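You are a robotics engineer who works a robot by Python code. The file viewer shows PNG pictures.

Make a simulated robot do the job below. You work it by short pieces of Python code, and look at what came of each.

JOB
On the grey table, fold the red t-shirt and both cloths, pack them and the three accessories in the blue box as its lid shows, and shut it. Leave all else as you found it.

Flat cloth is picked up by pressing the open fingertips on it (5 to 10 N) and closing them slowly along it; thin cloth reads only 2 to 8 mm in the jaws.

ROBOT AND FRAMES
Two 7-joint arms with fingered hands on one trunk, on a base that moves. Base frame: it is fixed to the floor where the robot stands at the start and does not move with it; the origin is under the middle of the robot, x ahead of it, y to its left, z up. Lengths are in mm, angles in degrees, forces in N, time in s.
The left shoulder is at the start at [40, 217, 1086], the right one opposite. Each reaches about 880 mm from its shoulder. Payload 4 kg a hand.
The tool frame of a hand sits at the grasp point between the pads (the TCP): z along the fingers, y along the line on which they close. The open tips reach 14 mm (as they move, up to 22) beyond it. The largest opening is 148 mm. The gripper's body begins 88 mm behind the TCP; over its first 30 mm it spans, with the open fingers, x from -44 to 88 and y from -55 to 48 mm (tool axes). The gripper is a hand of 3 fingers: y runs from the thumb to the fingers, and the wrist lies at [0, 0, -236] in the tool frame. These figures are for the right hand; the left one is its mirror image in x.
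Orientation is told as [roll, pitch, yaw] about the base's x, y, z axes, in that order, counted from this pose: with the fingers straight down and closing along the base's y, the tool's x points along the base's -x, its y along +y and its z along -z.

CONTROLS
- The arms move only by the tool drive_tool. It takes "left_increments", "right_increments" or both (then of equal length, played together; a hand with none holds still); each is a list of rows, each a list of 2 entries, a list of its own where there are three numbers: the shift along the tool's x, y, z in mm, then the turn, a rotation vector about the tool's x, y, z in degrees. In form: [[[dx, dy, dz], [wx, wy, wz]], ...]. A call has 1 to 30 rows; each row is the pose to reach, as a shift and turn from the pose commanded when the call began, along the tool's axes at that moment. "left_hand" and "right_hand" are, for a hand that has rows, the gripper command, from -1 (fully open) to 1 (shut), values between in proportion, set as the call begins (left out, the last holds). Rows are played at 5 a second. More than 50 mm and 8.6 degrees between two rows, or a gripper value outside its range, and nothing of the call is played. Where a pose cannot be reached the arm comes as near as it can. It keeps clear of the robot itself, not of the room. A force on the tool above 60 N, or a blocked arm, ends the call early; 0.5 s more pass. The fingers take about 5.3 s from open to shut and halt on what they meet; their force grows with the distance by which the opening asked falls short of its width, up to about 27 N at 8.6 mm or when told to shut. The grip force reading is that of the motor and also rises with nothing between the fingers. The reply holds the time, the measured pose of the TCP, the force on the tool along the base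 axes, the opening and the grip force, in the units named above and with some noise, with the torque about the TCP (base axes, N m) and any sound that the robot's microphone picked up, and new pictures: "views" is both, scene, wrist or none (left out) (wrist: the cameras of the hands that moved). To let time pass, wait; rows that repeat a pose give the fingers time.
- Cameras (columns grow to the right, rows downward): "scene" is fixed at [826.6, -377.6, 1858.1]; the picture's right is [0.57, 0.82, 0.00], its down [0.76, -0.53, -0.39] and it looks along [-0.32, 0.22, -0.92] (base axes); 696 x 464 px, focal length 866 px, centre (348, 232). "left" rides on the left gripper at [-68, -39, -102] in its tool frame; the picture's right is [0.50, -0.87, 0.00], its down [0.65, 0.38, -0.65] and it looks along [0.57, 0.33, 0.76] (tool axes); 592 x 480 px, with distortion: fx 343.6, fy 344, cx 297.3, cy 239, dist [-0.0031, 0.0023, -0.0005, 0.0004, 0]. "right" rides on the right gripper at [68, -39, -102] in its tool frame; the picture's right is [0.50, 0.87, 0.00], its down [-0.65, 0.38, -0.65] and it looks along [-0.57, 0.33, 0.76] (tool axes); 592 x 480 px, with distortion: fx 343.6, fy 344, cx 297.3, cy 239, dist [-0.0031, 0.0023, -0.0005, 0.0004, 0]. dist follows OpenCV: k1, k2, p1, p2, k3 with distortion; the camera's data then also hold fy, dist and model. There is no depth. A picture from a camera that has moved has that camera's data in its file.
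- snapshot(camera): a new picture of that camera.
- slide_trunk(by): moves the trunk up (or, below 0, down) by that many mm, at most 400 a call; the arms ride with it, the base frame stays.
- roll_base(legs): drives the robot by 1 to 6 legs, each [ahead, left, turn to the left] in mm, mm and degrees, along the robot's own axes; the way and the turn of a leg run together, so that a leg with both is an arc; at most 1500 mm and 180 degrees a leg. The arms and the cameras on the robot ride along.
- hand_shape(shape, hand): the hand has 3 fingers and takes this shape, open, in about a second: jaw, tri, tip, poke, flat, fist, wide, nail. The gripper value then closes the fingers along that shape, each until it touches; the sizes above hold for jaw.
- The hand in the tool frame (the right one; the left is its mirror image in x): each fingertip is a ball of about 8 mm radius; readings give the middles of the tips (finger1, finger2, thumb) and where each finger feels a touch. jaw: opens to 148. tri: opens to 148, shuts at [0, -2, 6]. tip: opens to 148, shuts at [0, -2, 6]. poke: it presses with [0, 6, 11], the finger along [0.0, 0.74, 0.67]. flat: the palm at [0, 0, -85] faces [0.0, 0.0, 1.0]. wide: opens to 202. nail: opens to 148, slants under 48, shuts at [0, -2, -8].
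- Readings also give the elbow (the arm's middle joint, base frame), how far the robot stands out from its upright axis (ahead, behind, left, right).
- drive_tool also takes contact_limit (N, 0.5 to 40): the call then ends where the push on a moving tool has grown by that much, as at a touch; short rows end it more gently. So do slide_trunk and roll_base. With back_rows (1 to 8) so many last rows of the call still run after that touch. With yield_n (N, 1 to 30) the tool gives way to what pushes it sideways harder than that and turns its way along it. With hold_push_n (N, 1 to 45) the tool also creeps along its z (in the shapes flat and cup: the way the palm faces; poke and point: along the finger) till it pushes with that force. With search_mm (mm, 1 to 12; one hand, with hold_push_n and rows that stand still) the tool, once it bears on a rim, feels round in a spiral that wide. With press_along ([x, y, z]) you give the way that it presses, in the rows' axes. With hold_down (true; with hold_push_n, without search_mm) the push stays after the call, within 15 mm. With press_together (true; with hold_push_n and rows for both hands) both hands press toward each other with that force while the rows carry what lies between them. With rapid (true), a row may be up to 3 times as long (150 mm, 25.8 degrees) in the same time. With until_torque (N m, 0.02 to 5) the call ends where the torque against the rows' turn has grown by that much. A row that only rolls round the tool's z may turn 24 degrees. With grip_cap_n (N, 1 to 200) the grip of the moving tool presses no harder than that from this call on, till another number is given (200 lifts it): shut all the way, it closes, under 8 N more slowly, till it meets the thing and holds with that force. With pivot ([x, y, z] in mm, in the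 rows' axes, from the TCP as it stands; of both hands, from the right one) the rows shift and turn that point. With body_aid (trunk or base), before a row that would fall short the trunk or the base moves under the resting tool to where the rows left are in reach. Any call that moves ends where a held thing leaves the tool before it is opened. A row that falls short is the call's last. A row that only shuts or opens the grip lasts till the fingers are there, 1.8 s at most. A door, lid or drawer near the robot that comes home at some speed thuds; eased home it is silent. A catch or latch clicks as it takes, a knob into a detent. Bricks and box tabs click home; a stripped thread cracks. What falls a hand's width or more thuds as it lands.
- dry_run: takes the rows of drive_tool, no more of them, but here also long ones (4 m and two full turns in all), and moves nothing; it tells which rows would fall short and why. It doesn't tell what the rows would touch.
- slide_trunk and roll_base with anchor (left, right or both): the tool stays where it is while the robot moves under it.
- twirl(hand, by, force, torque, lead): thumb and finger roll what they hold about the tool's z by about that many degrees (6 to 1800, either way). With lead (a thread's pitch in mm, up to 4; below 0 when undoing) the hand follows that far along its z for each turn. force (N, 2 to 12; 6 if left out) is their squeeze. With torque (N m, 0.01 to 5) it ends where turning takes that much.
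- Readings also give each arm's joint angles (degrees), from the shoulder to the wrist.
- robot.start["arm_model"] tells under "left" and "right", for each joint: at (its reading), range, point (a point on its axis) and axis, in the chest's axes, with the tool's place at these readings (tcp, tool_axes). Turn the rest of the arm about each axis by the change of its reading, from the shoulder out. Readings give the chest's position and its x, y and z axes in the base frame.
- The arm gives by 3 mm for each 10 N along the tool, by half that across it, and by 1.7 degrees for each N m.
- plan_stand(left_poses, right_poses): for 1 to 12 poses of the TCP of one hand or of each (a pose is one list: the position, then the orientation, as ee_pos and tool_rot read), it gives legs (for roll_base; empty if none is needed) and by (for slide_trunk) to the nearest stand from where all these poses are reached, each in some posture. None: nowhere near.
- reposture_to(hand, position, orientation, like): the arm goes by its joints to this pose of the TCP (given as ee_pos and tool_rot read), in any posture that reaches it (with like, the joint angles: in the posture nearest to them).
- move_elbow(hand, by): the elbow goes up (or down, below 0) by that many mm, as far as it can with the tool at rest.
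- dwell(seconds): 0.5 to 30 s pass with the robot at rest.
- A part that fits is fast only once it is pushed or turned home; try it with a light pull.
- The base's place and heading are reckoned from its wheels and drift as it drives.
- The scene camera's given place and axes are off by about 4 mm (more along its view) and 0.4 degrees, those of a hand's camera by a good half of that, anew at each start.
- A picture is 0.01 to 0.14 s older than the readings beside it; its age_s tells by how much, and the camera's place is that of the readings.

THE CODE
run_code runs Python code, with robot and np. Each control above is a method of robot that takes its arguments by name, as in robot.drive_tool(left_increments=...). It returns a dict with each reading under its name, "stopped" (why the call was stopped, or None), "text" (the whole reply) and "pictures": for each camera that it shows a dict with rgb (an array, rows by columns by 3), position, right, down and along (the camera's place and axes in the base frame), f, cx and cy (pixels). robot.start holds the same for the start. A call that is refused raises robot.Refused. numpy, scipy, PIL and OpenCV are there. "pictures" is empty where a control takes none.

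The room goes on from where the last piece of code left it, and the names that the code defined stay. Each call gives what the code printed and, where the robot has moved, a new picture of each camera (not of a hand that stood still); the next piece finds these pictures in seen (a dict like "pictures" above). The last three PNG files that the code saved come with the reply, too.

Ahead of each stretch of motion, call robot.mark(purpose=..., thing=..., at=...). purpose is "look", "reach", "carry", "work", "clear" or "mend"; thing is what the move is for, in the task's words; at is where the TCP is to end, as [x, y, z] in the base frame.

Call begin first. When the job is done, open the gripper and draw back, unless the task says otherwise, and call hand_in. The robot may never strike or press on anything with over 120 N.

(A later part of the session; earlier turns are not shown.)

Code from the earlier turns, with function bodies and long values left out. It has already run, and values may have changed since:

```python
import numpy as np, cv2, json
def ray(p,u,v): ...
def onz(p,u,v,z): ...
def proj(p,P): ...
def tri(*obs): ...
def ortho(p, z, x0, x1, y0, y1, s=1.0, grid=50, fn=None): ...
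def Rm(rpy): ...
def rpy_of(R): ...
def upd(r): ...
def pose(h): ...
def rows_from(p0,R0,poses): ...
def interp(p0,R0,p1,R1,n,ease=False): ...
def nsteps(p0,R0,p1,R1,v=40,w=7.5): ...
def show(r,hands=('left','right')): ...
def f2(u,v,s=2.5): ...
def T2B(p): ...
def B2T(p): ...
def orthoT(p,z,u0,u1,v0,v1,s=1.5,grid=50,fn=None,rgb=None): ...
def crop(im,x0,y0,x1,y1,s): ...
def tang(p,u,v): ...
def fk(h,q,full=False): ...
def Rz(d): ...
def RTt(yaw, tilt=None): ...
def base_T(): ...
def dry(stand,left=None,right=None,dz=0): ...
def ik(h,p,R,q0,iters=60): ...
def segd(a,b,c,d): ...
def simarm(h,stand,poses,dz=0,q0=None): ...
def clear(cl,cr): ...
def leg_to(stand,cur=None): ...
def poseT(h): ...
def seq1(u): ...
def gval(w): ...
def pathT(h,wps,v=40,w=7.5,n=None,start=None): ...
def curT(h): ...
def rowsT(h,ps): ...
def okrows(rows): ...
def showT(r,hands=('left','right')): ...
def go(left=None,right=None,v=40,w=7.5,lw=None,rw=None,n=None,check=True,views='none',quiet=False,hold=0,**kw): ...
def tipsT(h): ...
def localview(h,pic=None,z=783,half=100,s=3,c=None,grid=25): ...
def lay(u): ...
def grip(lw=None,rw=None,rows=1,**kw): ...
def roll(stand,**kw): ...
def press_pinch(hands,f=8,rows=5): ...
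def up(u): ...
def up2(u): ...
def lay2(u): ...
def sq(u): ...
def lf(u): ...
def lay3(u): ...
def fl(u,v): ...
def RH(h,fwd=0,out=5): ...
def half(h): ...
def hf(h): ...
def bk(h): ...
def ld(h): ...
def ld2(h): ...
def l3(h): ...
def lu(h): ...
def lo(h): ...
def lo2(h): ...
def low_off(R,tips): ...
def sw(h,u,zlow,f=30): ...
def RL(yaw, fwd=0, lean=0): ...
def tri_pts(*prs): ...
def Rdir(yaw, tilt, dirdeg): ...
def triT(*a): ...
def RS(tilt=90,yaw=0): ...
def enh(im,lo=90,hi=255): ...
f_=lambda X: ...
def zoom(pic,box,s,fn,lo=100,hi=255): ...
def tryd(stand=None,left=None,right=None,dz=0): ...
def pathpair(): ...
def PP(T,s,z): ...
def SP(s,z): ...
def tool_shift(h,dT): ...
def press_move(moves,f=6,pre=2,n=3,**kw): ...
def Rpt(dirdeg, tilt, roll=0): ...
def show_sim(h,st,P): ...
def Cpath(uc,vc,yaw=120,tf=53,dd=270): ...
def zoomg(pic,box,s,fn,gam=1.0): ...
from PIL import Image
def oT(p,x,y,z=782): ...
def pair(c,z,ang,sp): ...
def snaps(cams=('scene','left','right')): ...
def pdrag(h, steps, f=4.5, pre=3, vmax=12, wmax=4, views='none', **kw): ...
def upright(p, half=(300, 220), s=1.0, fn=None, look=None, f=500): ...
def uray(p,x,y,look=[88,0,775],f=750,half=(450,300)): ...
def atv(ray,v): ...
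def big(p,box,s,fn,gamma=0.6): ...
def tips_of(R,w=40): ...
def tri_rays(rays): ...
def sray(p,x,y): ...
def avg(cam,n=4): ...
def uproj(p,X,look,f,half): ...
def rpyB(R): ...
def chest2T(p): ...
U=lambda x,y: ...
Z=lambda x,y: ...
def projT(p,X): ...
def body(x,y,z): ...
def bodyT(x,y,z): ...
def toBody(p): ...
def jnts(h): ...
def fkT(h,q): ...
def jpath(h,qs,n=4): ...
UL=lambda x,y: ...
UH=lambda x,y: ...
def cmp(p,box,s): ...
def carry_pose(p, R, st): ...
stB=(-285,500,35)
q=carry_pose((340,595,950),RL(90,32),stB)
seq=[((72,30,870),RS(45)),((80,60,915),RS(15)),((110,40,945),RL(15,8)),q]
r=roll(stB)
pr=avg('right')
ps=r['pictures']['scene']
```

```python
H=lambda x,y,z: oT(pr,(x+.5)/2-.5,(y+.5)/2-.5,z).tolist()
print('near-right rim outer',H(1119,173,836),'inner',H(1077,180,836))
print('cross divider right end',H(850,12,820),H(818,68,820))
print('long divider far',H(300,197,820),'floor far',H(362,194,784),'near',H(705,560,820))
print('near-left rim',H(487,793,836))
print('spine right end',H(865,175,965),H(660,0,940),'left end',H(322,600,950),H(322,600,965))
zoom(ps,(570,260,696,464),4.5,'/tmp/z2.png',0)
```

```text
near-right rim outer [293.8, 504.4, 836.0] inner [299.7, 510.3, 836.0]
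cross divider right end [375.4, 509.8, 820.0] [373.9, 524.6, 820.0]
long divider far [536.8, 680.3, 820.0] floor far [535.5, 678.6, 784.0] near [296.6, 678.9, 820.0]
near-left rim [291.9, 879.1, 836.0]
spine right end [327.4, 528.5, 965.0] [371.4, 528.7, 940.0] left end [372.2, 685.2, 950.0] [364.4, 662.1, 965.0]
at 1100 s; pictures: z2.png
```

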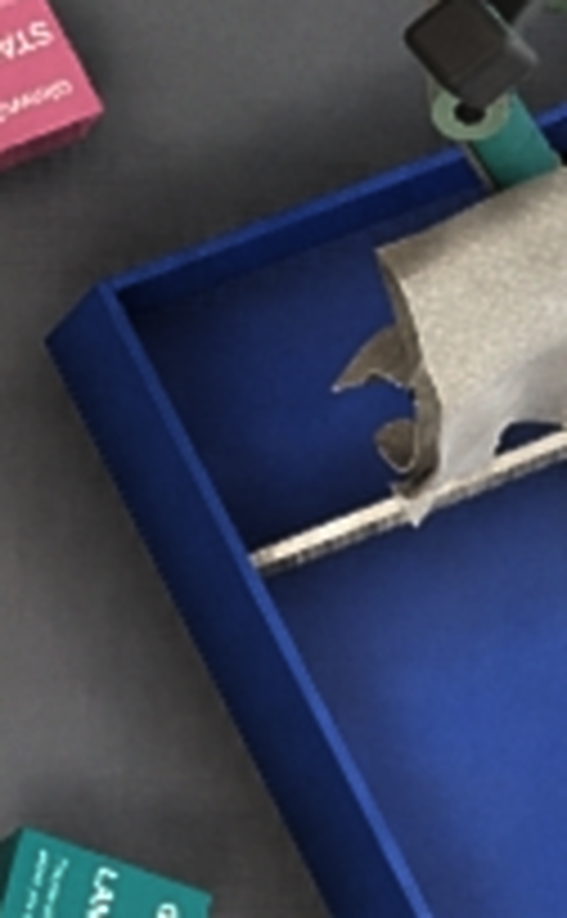

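```python
seq=[((440,594,935),RL(90,44)),((500,594,905),RL(90,48)),((503,594,885),RL(90,48))]
seq2=[((478,594,858),RL(90,47)),((448,594,836),RL(90,44)),((430,594,826),RL(90,41))]
print(tryd(None,right=seq+seq2))
r=go(right=seq,v=20,w=6,views='wrist',hold=1)
upright(r['pictures']['right'],(450,350),fn='/tmp/z2.png',look=[505,600,830],f=420)
r=go(right=seq2,v=8,w=6,views='both',contact_limit=5)
upright(r['pictures']['right'],(450,350),fn='/tmp/z1.png',look=[455,600,800],f=400)
zoom(r['pictures']['scene'],(570,260,696,464),4.5,'/tmp/z3.png',0)
```

```text
every row is in reach
t 1103.2 stopped: None
  right [503.  594.4 884.6] [-48.   -0.1  90.2] F [ 1.8  1.4 -1.9] w 11.1 g 27.1 q [ 107.   34. -132.   83. -145.   70.   84.] elb [ 230.  362. 1169.]
t 1107.5 stopped: None
  right [429.9 593.9 825.9] [-41.    0.1  90.1] F [ 2.4  0.8 -2.2] w 11.1 g 27.3 q [ 104.   35. -131.   94. -147.   75.   90.] elb [ 233.  358. 1153.]
at 1108 s; pictures: scene, right, z2.png, z1.png, z3.png
```

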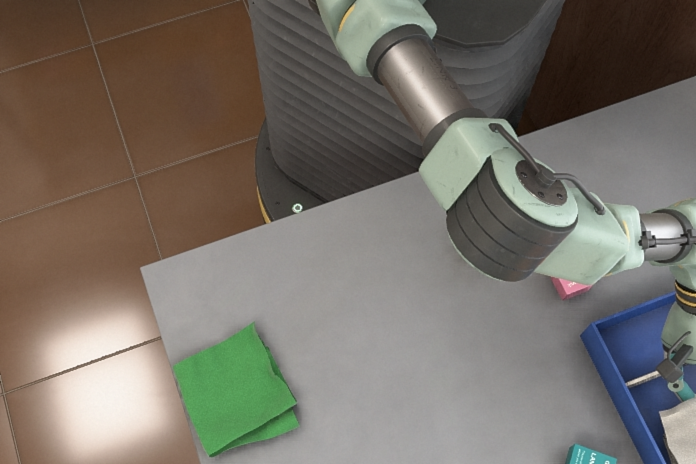

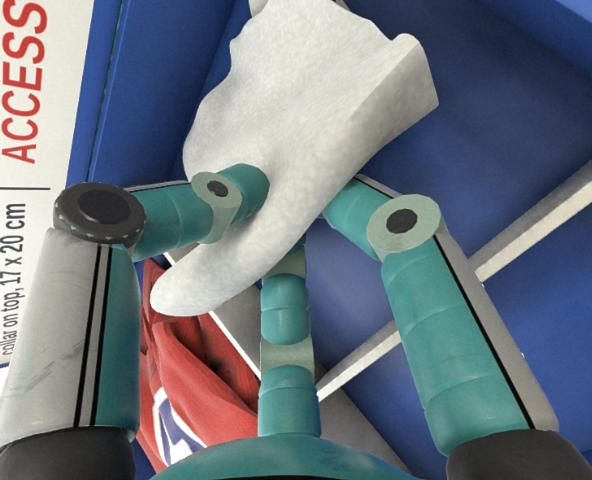

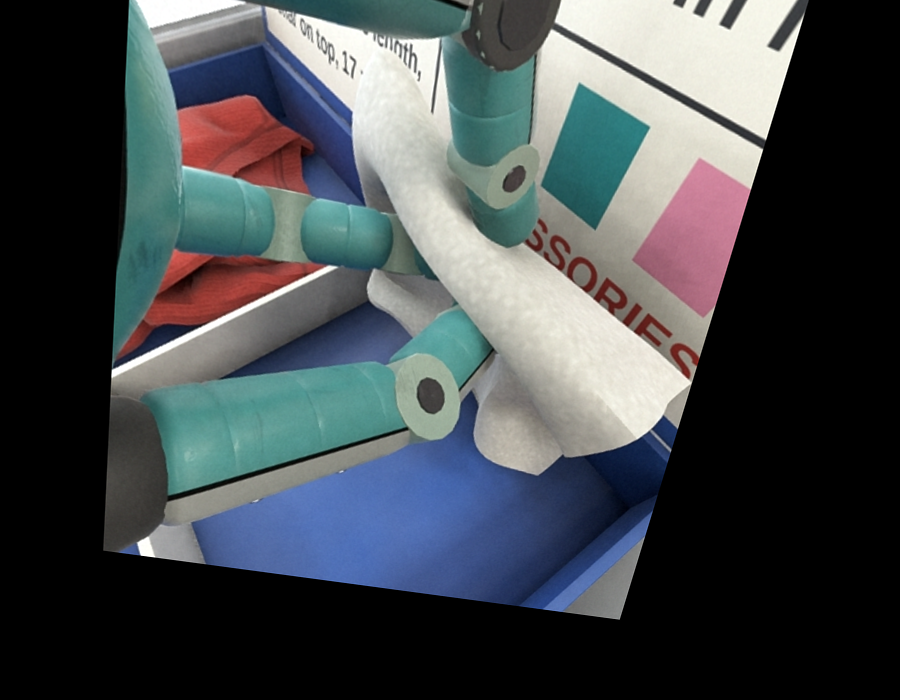

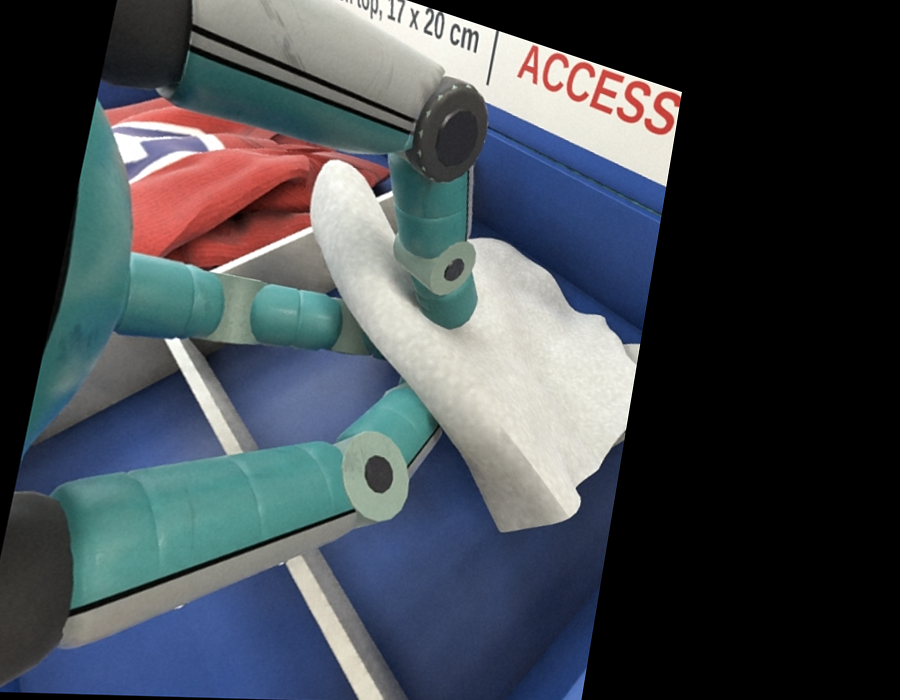

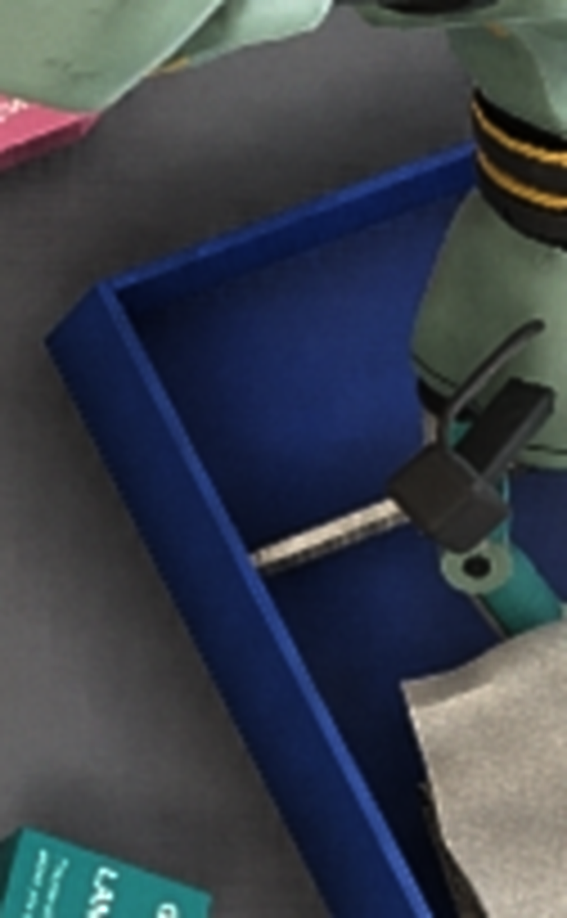

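```python
r=go(right=[((424,594,826),RL(90,40))],n=2,quiet=True)
robot.mark(purpose='clear',thing='white cloth',at=T2B([400,585,930]).tolist())
r=grip(None,56,rows=2,views='wrist')
upright(r['pictures']['right'],(450,350),fn='/tmp/z2.png',look=[455,600,800],f=400)
r=go(right=[((408,594,843),RL(90,39)),((392,594,868),RL(90,36))],v=10,contact_limit=5,quiet=True)
r=go(right=[((405,580,935),RL(80,25))],v=25,rw=80,views='both')
pr=r['pictures']['right']
Image.fromarray(localview('right',pr,half=100,s=4.5,c=(457,594),z=795)).save('/tmp/z1.png')
```

```text
t 1109.7 stopped: None
  right [423.9 594.4 825.7] [-39.9  -0.3  90.1] F [ 2.4  0.8 -1.7] w 56.7 g 0.0 q [ 105.   34. -132.   95. -145.   74.   91.] elb [ 233.  359. 1157.]
t 1113.5 stopped: None
  right [405.3 580.  934.7] [-24.6  -4.2  80.9] F [ 1.9  0.8 -2.1] w 79.4 g 0.1 q [ 117.   39. -124.   90. -119.   83.   71.] elb [ 217.  321. 1215.]
at 1114 s; pictures: scene, right, z2.png, z1.png
```

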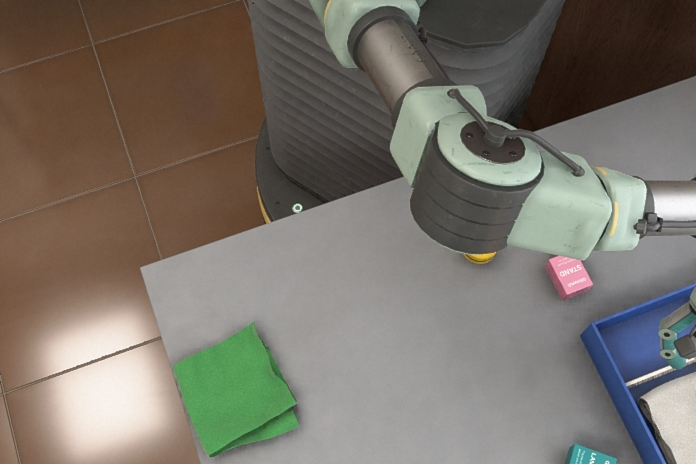

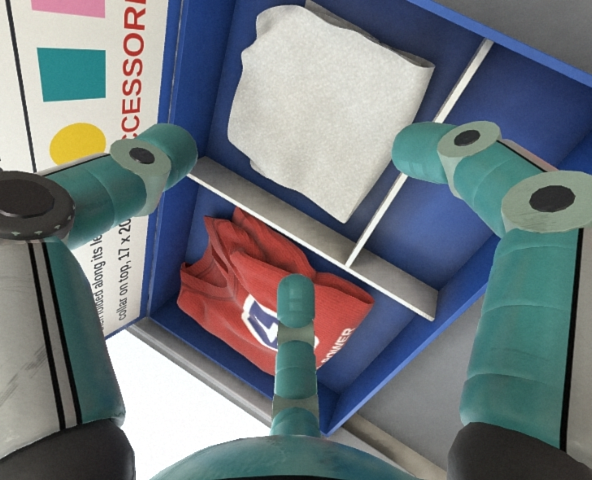

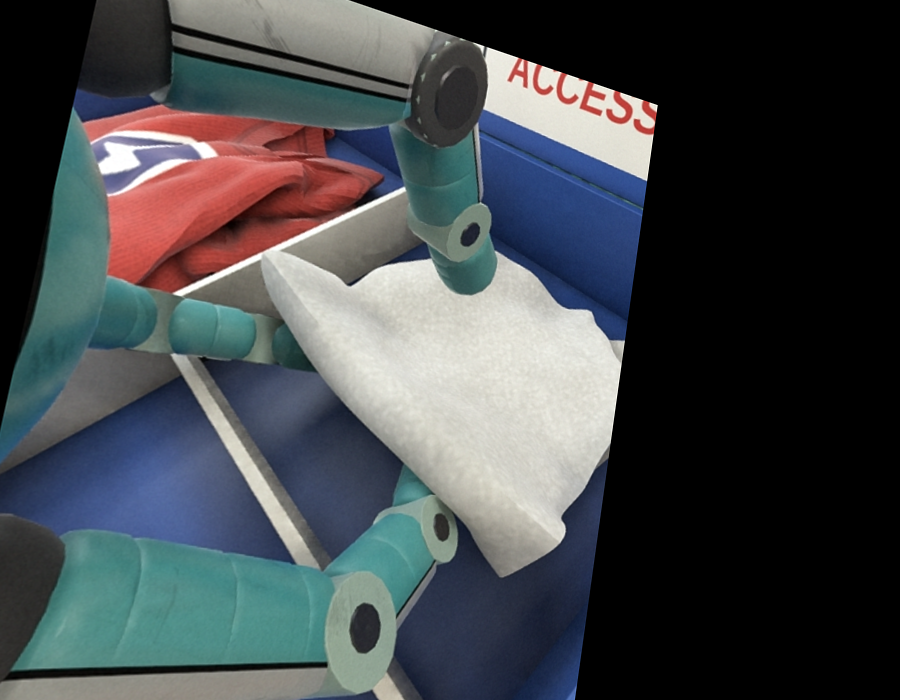

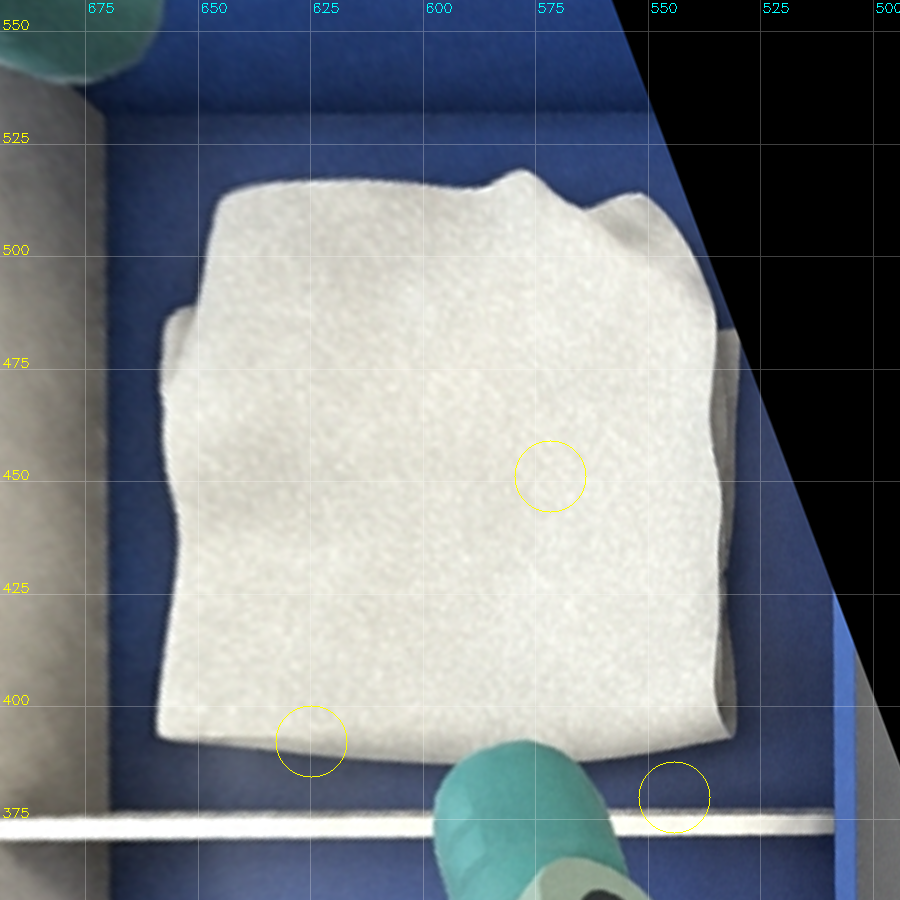

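```python
import inspect
print(base_T(), poseT('right'), poseT('left'))
r=robot.snapshot(camera='scene'); sc=r['pictures']['scene']
from PIL import Image
Image.fromarray(sc['rgb']).resize((1392,928),Image.LANCZOS).save('scene_now.png')
orthoT(sc,790,-20,600,-60,920,1.4,50,fn='ortho_now.png')
```

```text
[-288.8  491.1   35.1] (array([405.3, 580. , 934.7]), array([[-0.2, -0.9,  0.4],
       [-1. ,  0.2, -0. ],
       [-0.1, -0.4, -0.9]])) (array([-551. ,  752.4,  366.9]), array([[ 0.9, -0.2,  0.3],
       [-0.2, -1. ,  0.2],
       [ 0.2, -0.2, -0.9]]))
at 1114 s; pictures: scene_now.png, ortho_now.png
```

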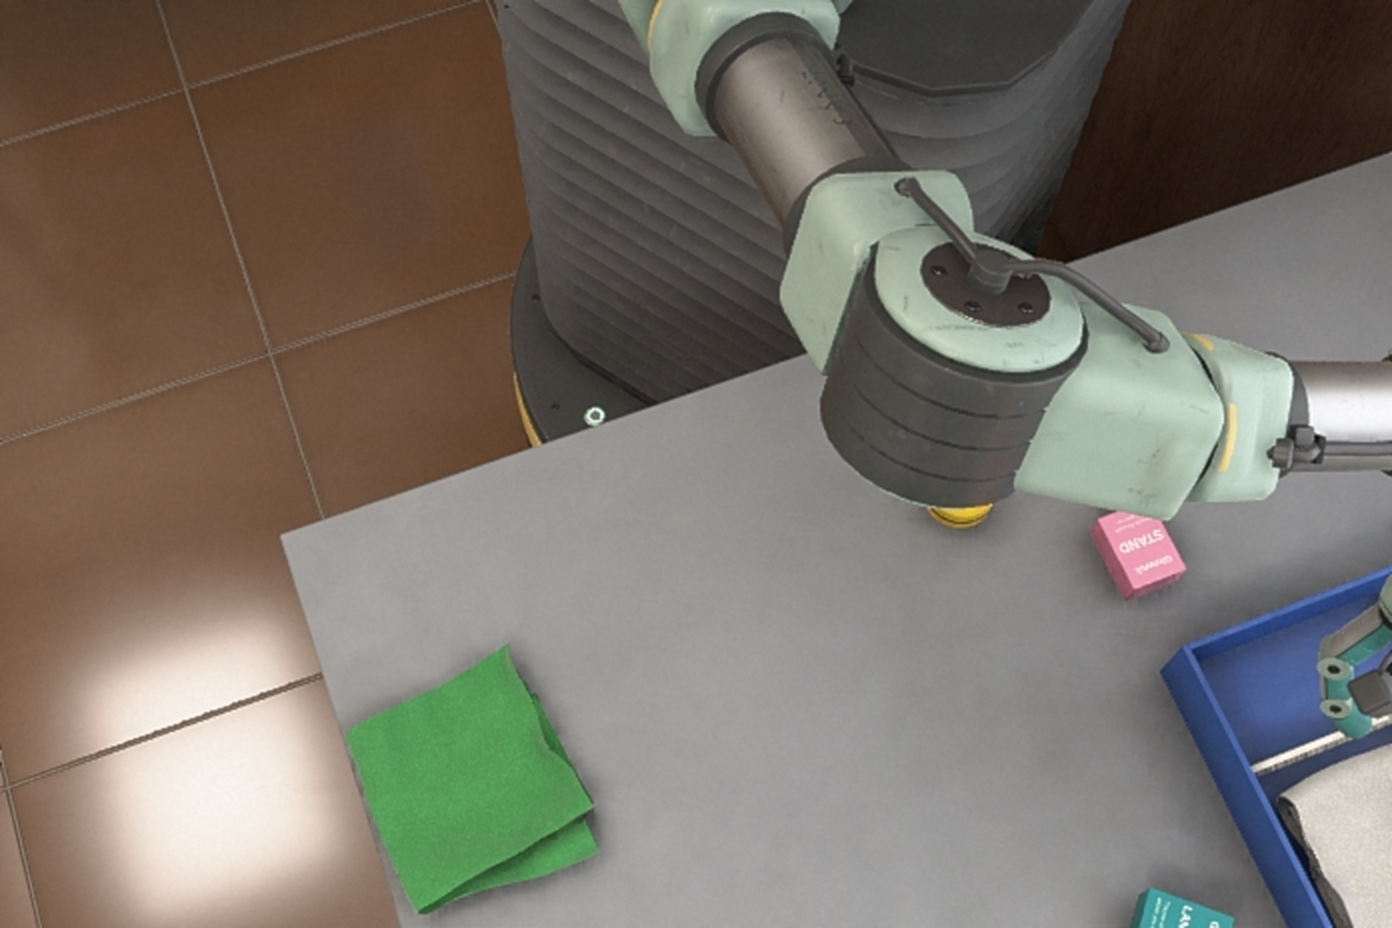

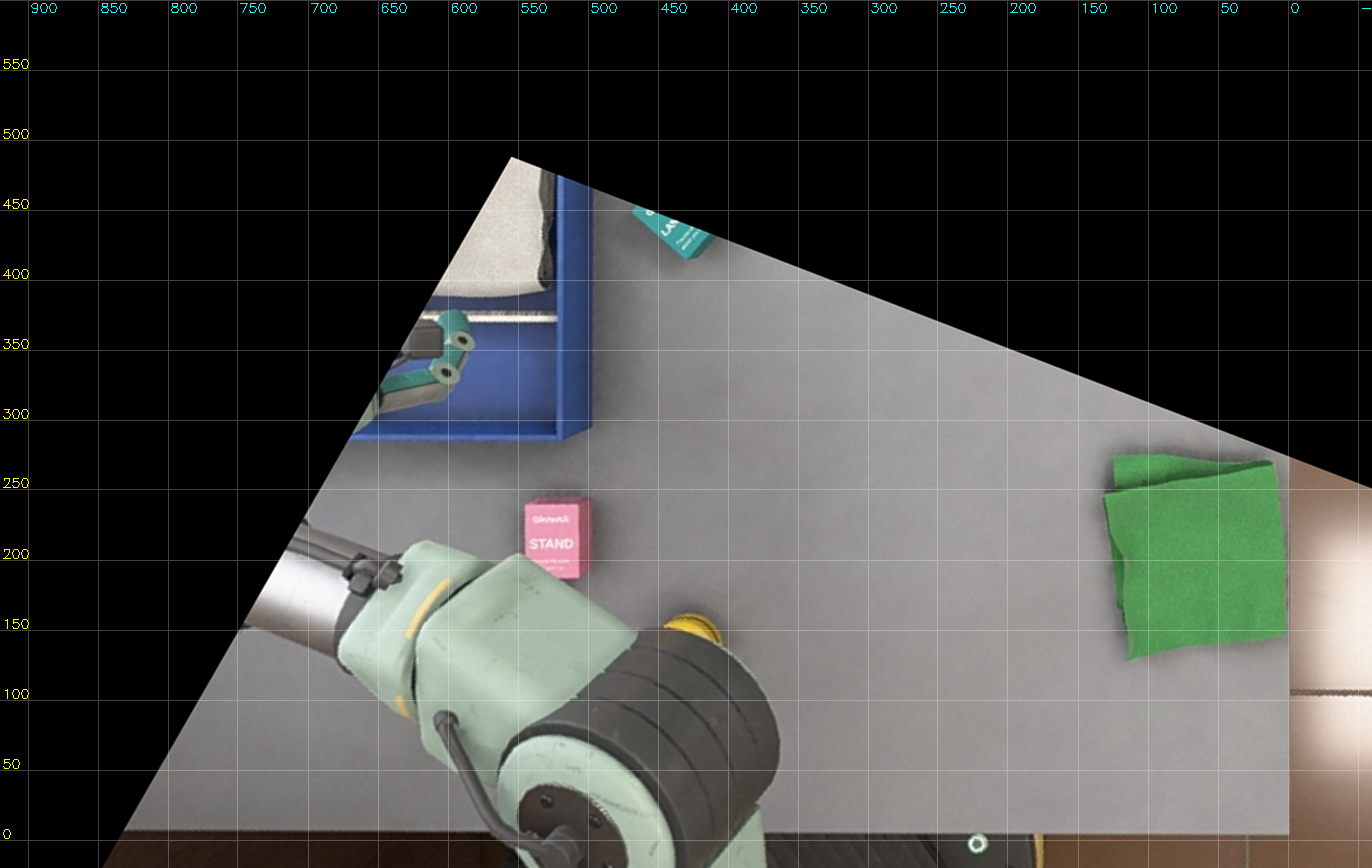

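```python
print(tips_of(RL(60),66))
stG=(-380,60,20)
U=210
P=[((U,85,830),RL(55)),((U,85,804),RL(60)),((U,48,795),RL(55)),((U,48,840),RL(55)),((U,-20,875),Rpt(115,25)),((U,-80,850),RS(60)),((U,-78,788),RS(90)),((U,-12.5,790),RS(90)),((U,-14,808),RS(88)),((U,5,835),RS(72)),((U,30,870),RS(45)),((U,60,915),RS(15))]
print(tryd(stG,right=P))
q=carry_pose((U,85,900),RL(55),stG); print(q[0])
print(leg_to(stG))
```

```text
([array([-35., -20.,  -6.]), array([ 0., 40., -6.]), array([ 35., -20.,  -6.])], array([ -0., -78., 102.]))
every row is in reach
[274.3 668.9 900. ]
[-281.0810571635883, -341.0036106060695, -15.100000000000001]
at 1114 s; pictures: scene
```

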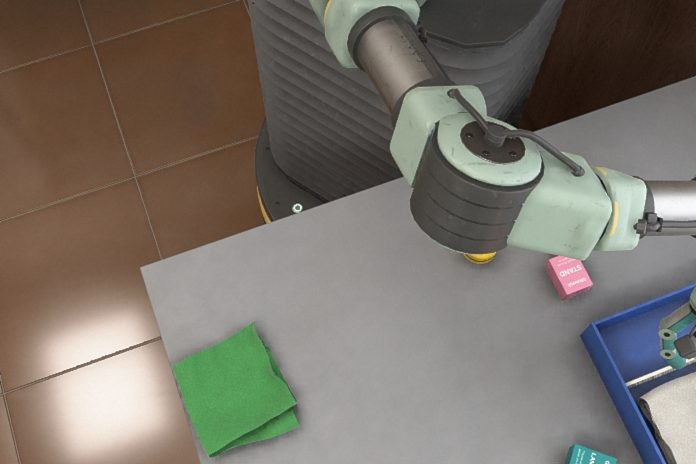

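```python
robot.mark(purpose='reach',thing='green cloth',at=T2B([205,76,800]).tolist())
q=carry_pose((205,76,895),RL(58),stG)
go(right=[q],rw=62)
roll(stG)
r=robot.snapshot(camera='right'); pr=r['pictures']['right']
print(poseT('right')[0],tipsT('right'))
Image.fromarray(localview('right',pr,z=788,half=120,s=3)).save('lv.png')
```

```text
t 1115.8 stopped: None
  right [272.7 659.1 895.2] [-0.1  0.  73.2] F [ 2.1  0.2 -1.2] w 62.1 g 0.1 q [ 109.   30. -115.   86.  -99.   91.   76.] elb [ 222.  389. 1190.]
t 1118.9 stopped: None
  left [-572.9  389.5  367. ] [-14.4  13.5 152.2] F [ 0.3  2.4 -0.2] w 19.7 g 0.0 q [-52.  21.  -5.  71. -50.   3. -66.] elb [-700.  319.  861.]
  right [201.3  93.5 895.6] [-0.1  0.  58.7] F [ 1.5  0.1 -1.5] w 62.1 g 0.0 q [ 109.   30. -115.   86.  -99.   91.   76.] elb [  85. -156. 1191.]
base [-380.    66.7   20.8]
[201.3  93.5 895.6] [array([167.4,  74.2, 890. ]), array([202.6, 131.6, 889.3]), array([234.3,  73.9, 890.6])]
at 1119 s; pictures: scene, right, left, lv.png
```

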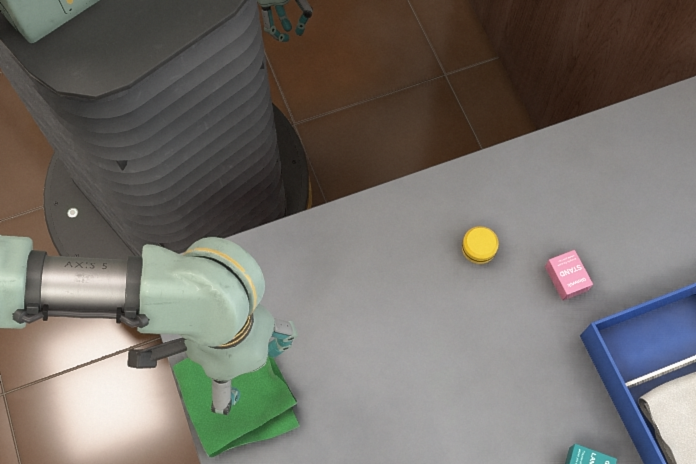

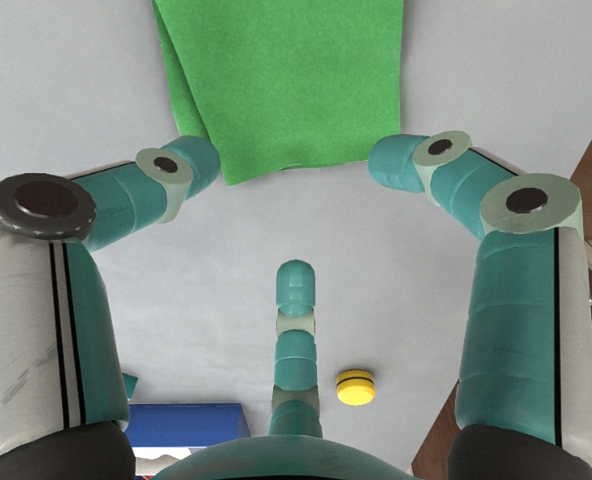

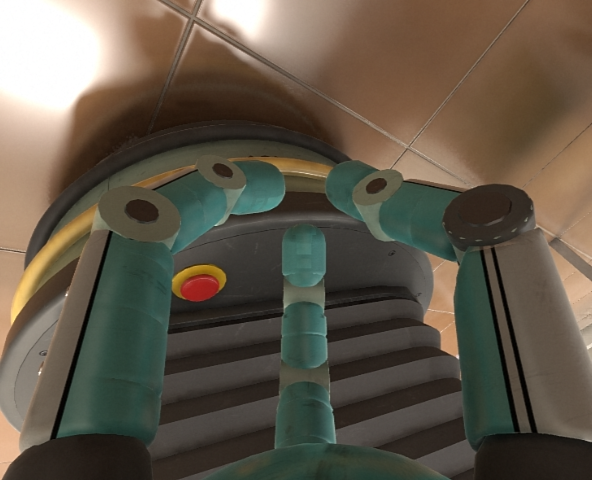

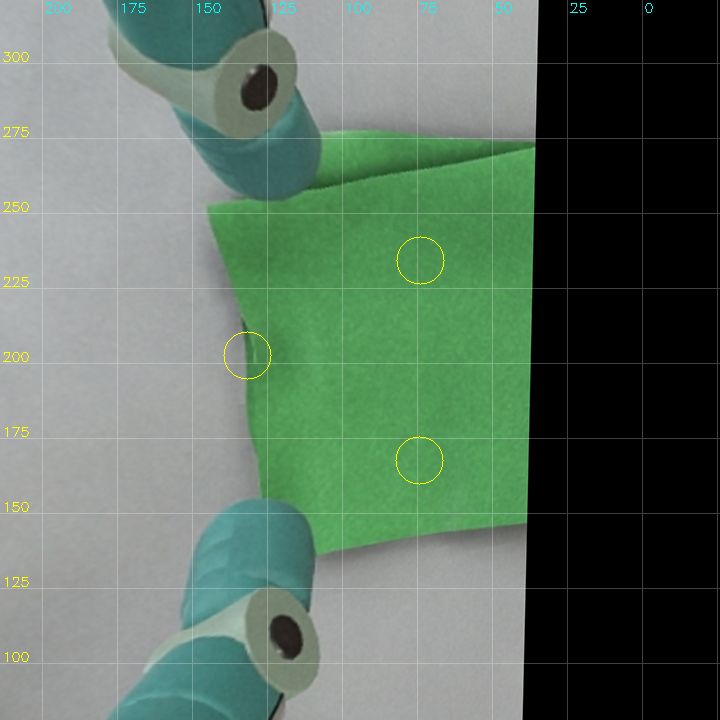

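```python
go(right=[((207,80,850),RL(60))],views='wrist')
pr=seen['right'] if False else robot.snapshot(camera='right')['pictures']['right']
Image.fromarray(localview('right',pr,z=786,half=120,s=3)).save('lv.png')
sc=robot.snapshot(camera='scene')['pictures']['scene']
for nm,(x,y) in {'jar':(355,387)}.items(): pass
print(tipsT('right'))
```

```text
t 1119.8 stopped: None
  right [207.1  80.5 849.8] [ 0.   0.1 60.1] F [ 1.6 -0.  -1.5] w 62.1 g 0.2 q [ 104.   32. -116.   87. -101.   86.   76.] elb [  91. -163. 1163.]
[array([173.7,  60.4, 844.3]), array([207.4, 118.6, 843.4]), array([240.6,  61.7, 844.7])]
at 1120 s; pictures: scene, right, lv.png
```

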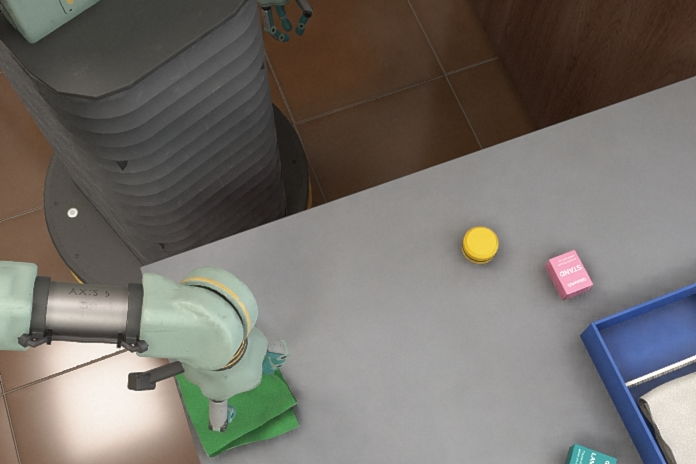

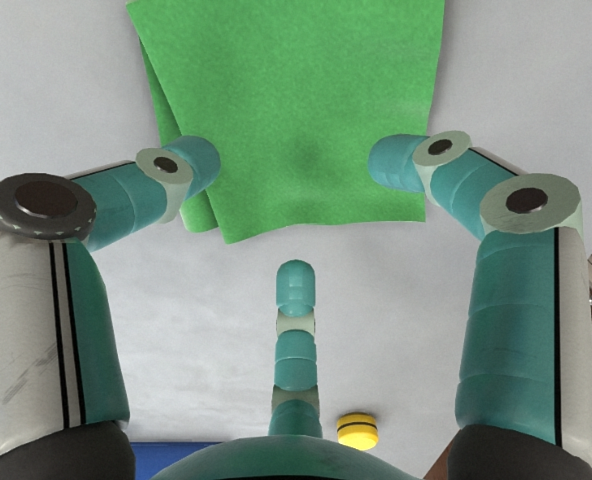

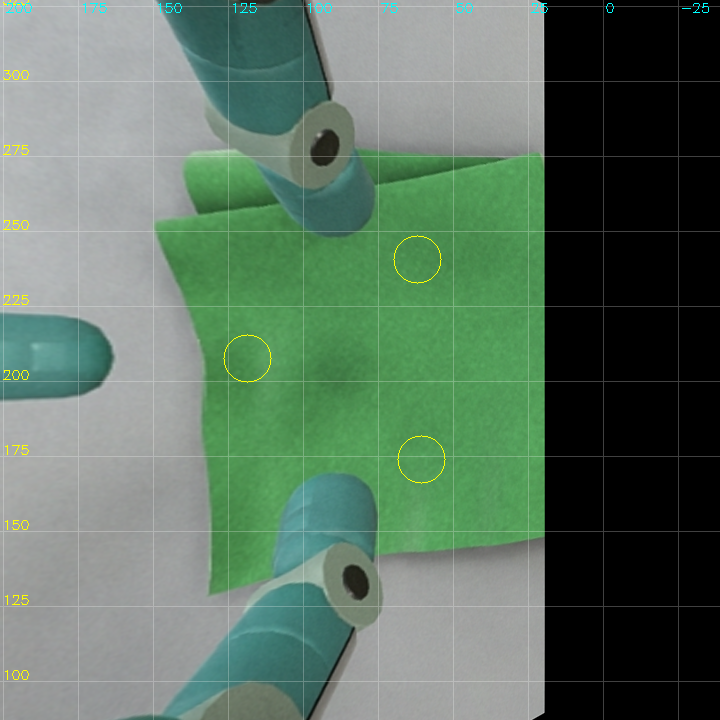

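```python
robot.mark(purpose='work',thing='green cloth',at=T2B([208,42,798]).tolist())
go(right=[((208,82,806),RL(61))])
r=pdrag('right',[(0,-40,-4.5)],f=4.5,pre=5,vmax=10,views='both')
print(tipsT('right'))
Image.fromarray(localview('right',r['pictures']['right'],z=786,half=120,s=3)).save('lv.png')
orthoT(r['pictures']['scene'],785,100,330,-80,180,3,25,fn='o.png')
```

```text
t 1120.6 stopped: None
  right [208.3  82.3 805.9] [ 0.1  0.3 61.2] F [ 2.  -0.  -1.3] w 62.1 g 0.0 q [ 100.   31. -116.   85. -103.   82.   77.] elb [  96. -157. 1136.]
t 1123.0 stopped: None
  right [207.9  44.6 796.7] [ 0.  -0.4 56.7] F [1.5 1.9 4.7] w 62.9 g 0.0 q [  99.   36. -117.   89. -105.   81.   81.] elb [  90. -193. 1130.]
[array([172.3,  27.7, 790.1]), array([209.8,  83.6, 790.5]), array([240.2,  23.9, 791.6])]
at 1123 s; pictures: scene, right, lv.png, o.png
```

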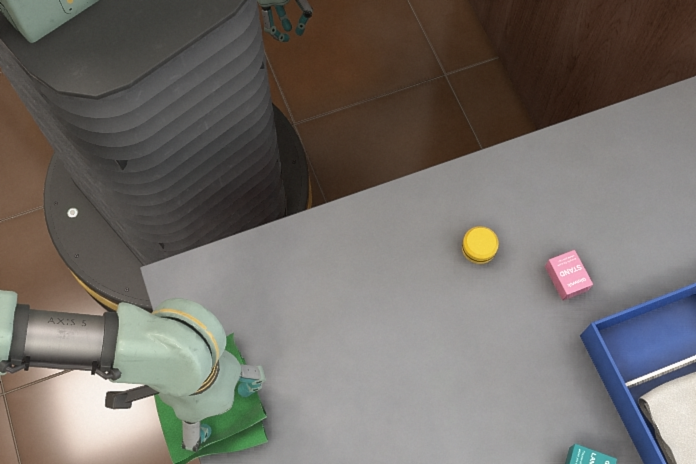

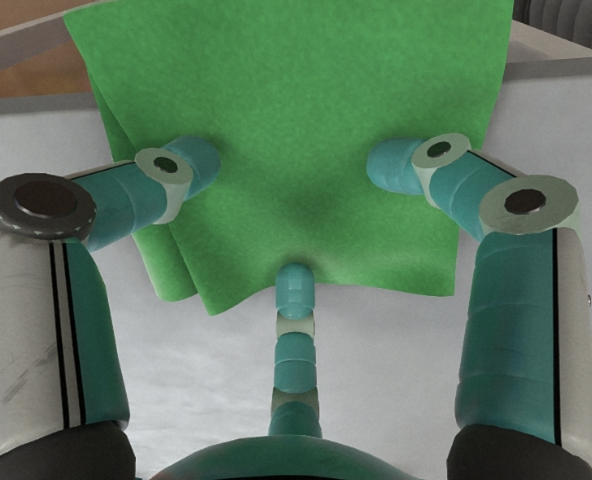

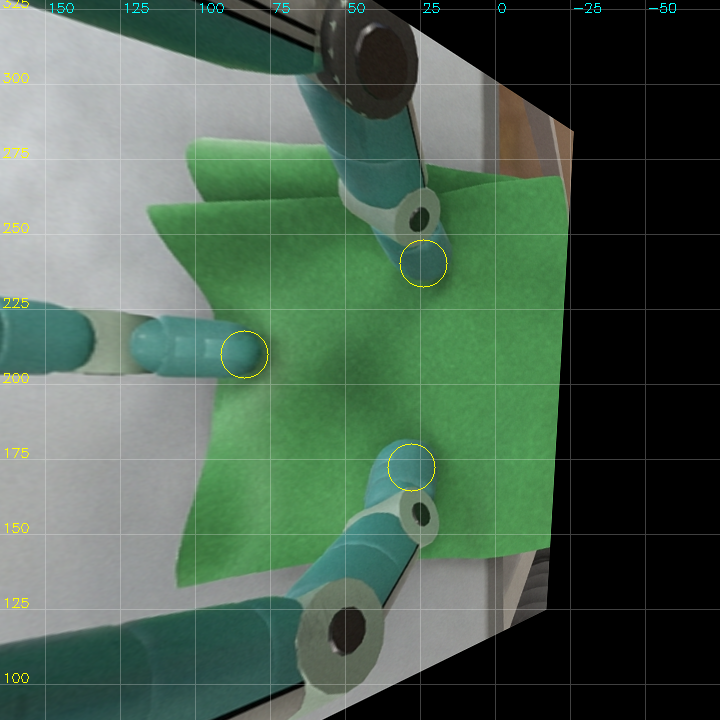

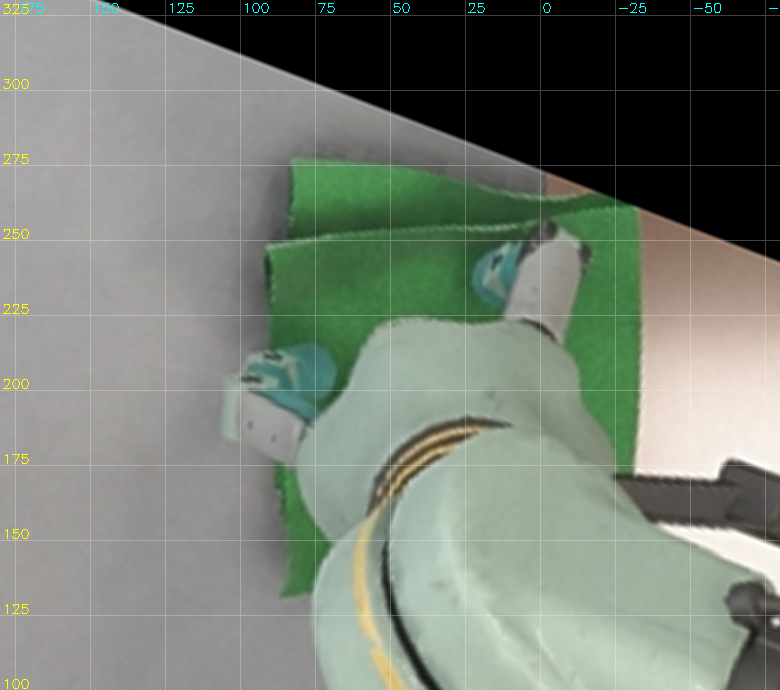

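```python
U=207
robot.mark(purpose='reach',thing='green cloth',at=T2B([U,-12.5,790]).tolist())
p=poseT('right')[0]
go(right=[((p[0],p[1],840),RL(56))])
r=go(right=[((U,-20,875),Rpt(115,25)),((U,-80,850),RS(60)),((U,-78,788),RS(90))],rw=66,views='both')
pr=r['pictures']['right']
upright(pr,(400,260),fn='up.png',look=[U,0,775],f=600)
print(tipsT('right'))
```

```text
t 1124.0 stopped: None
  right [208.1  42.7 836.2] [ 0.1  0.2 55.8] F [ 1.8  0.2 -2.4] w 62.9 g 0.0 q [ 104.   37. -117.   90. -103.   86.   79.] elb [  87. -196. 1154.]
t 1129.0 stopped: None
  right [206.4 -78.  788.6] [89.9  0.1 -0.2] F [ 2.9 -1.4 -3.9] w 66.7 g 0.1 q [ 48.  61. -85.  58. -17.  91.  24.] elb [ -15. -349.  960.]
[array([170. , -71.9, 808.5]), array([241.1, -72.2, 810.2]), array([206.2, -72.1, 747.7])]
at 1129 s; pictures: scene, right, up.png
```

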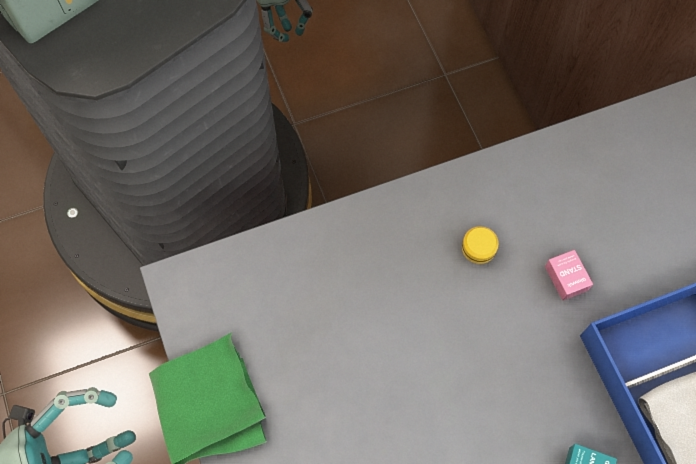

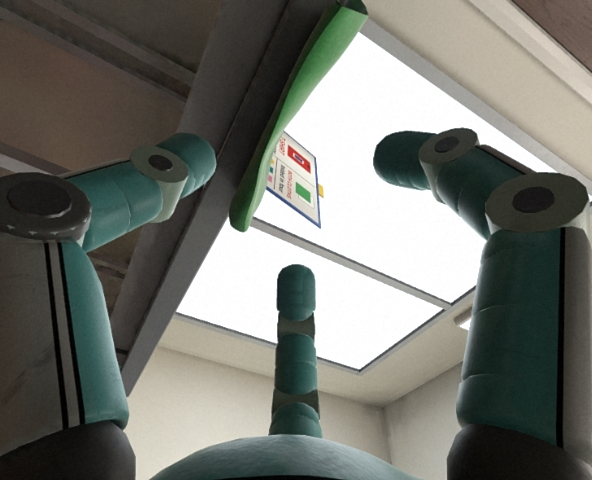

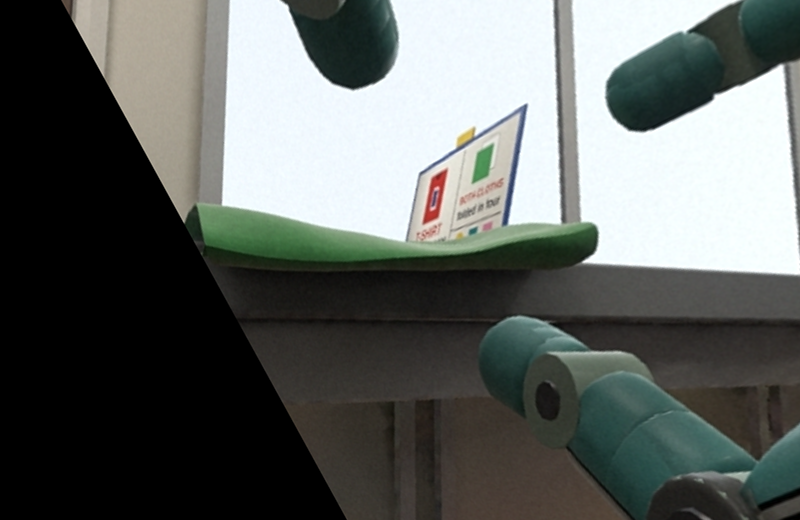

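```python
go(right=[((U,-13.5,789),RS(90))],v=30)
print(tipsT('right'))
robot.mark(purpose='work',thing='green cloth',at=T2B([U,-13.5,794]).tolist())
r=go(right=[((U,-13.5,794),RS(90))],n=14,right_hand=1,views='both')
print(tipsT('right'))
upright(r['pictures']['right'],(400,260),fn='up.png',look=[U,-5,785],f=500);
```

```text
t 1130.1 stopped: None
  right [207.  -13.3 789.7] [89.9  0.1 -0.2] F [ 3.  -1.6 -3.8] w 66.7 g 0.1 q [ 50.  58. -85.  65. -12.  78.  29.] elb [  -5. -334.  956.]
[array([170.6,  -7.2, 809.6]), array([241.7,  -7.5, 811.3]), array([206.8,  -7.4, 748.8])]
t 1136.1 stopped: None
  right [206.7 -13.5 793.9] [89.8  0.1 -0.2] F [ 3.1 -0.6 -4. ] w 0.0 g 26.9 q [ 50.  58. -85.  66. -12.  77.  29.] elb [  -5. -336.  958.]
[array([200.6,  -5.6, 797.7]), array([208.1,  -8.1, 800.5]), array([206.4,  -6.5, 784.6])]
at 1136 s; pictures: scene, right, up.png
```

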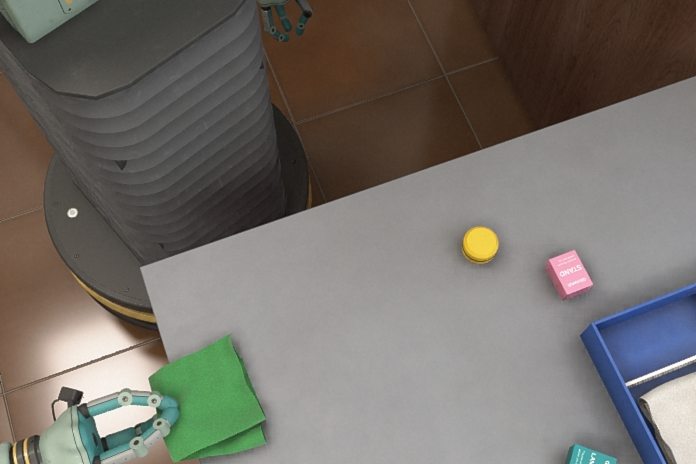

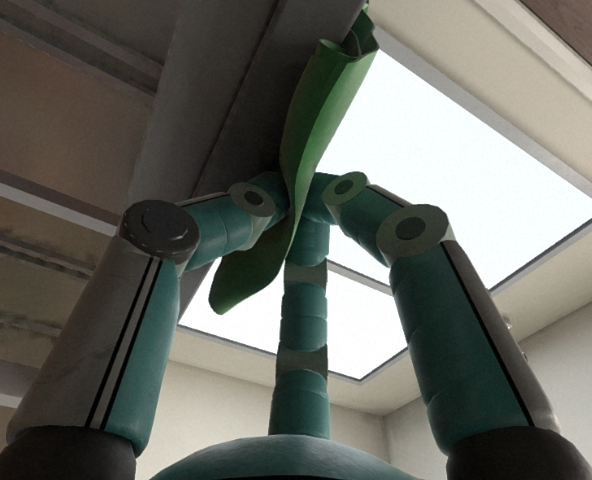

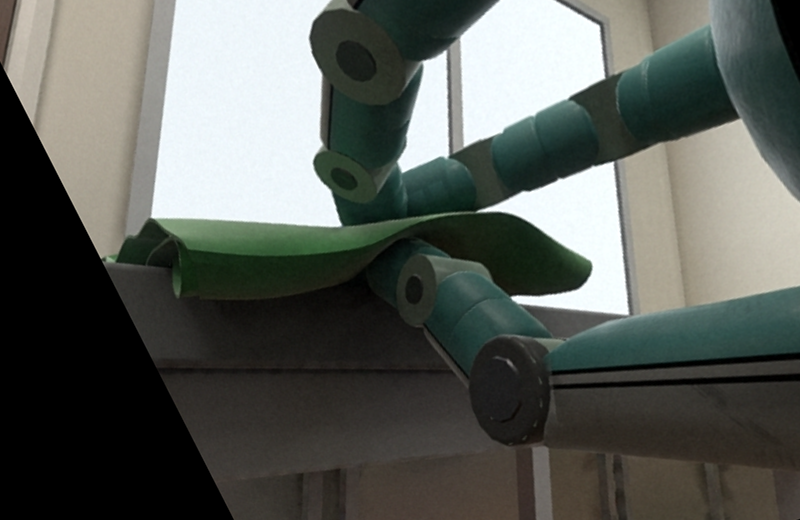

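```python
stB=(-285,500,35)
robot.mark(purpose='carry',thing='green cloth',at=T2B([424,594,834]).tolist())
q=carry_pose((340,595,955),RL(90,32),stB); print(q[0])
r=go(right=[((U,-14,808),RS(88)),((U,5,835),RS(72)),((U,30,870),RS(45)),((U,60,920),RS(15)),q],v=30,views='both')
print(tipsT('right'))
```

```text
[249.2   5.5 955. ]
t 1142.4 stopped: None
  right [248.6   5.6 955.9] [-31.9   0.3  75.7] F [ 1.8  0.7 -1.6] w 0.0 g 26.6 q [ 124.   37. -128.  109. -127.   88.   79.] elb [  50. -216. 1251.]
[array([248.7,  -1.6, 947.3]), array([246.4,   7.1, 947.8]), array([259.2,   2.7, 954.7])]
at 1142 s; pictures: scene, right
```

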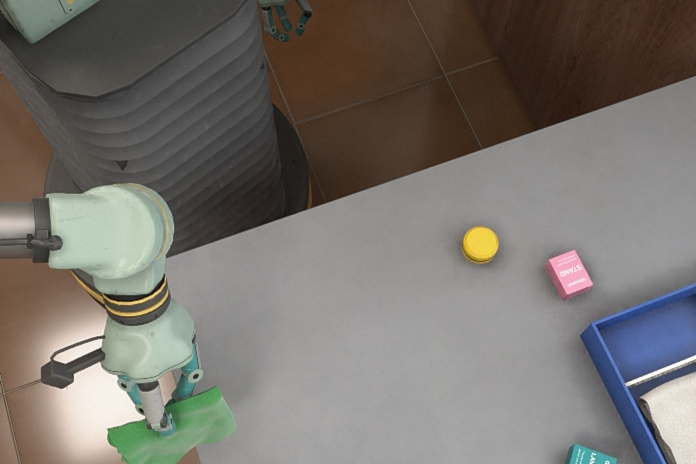

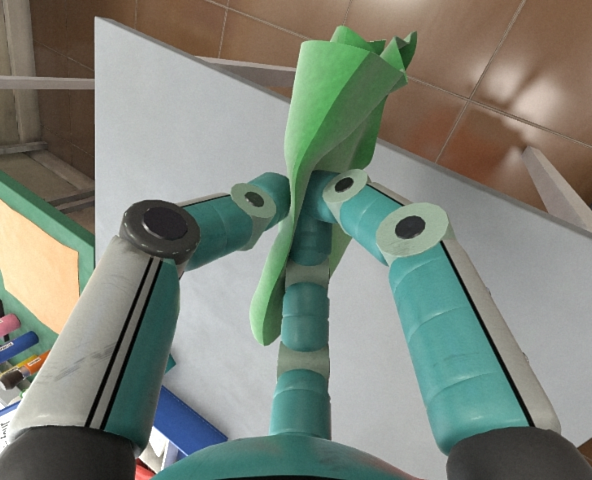

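```python
r=roll(stB)
pr=robot.snapshot(camera='right')['pictures']['right']
sc=r['pictures']['scene']
Image.fromarray(localview('right',pr,z=836,half=170,s=2.2,c=(400,620))).save('lv.png')
Image.fromarray(localview('right',pr,z=790,half=170,s=2.2,c=(400,620))).save('lv2.png')
upright(pr,(350,300),fn='up.png',look=[370,595,890],f=450);
```

```text
t 1145.8 stopped: None
  left [-542.5  773.8  366.7] [-14.4  13.5 165.9] F [-1.1  2.1 -0.7] w 19.7 g 0.1 q [-52.  21.  -5.  71. -50.   3. -66.] elb [-649.  675.  861.]
  right [346.4 595.  955.6] [-31.9   0.4  89.4] F [ 2.   0.9 -2.2] w 0.0 g 27.4 q [ 124.   37. -128.  109. -127.   88.   79.] elb [ 206.  332. 1250.]
base [-280.4  509.3   34.5]
at 1146 s; pictures: scene, right, left, lv.png, lv2.png, up.png
```

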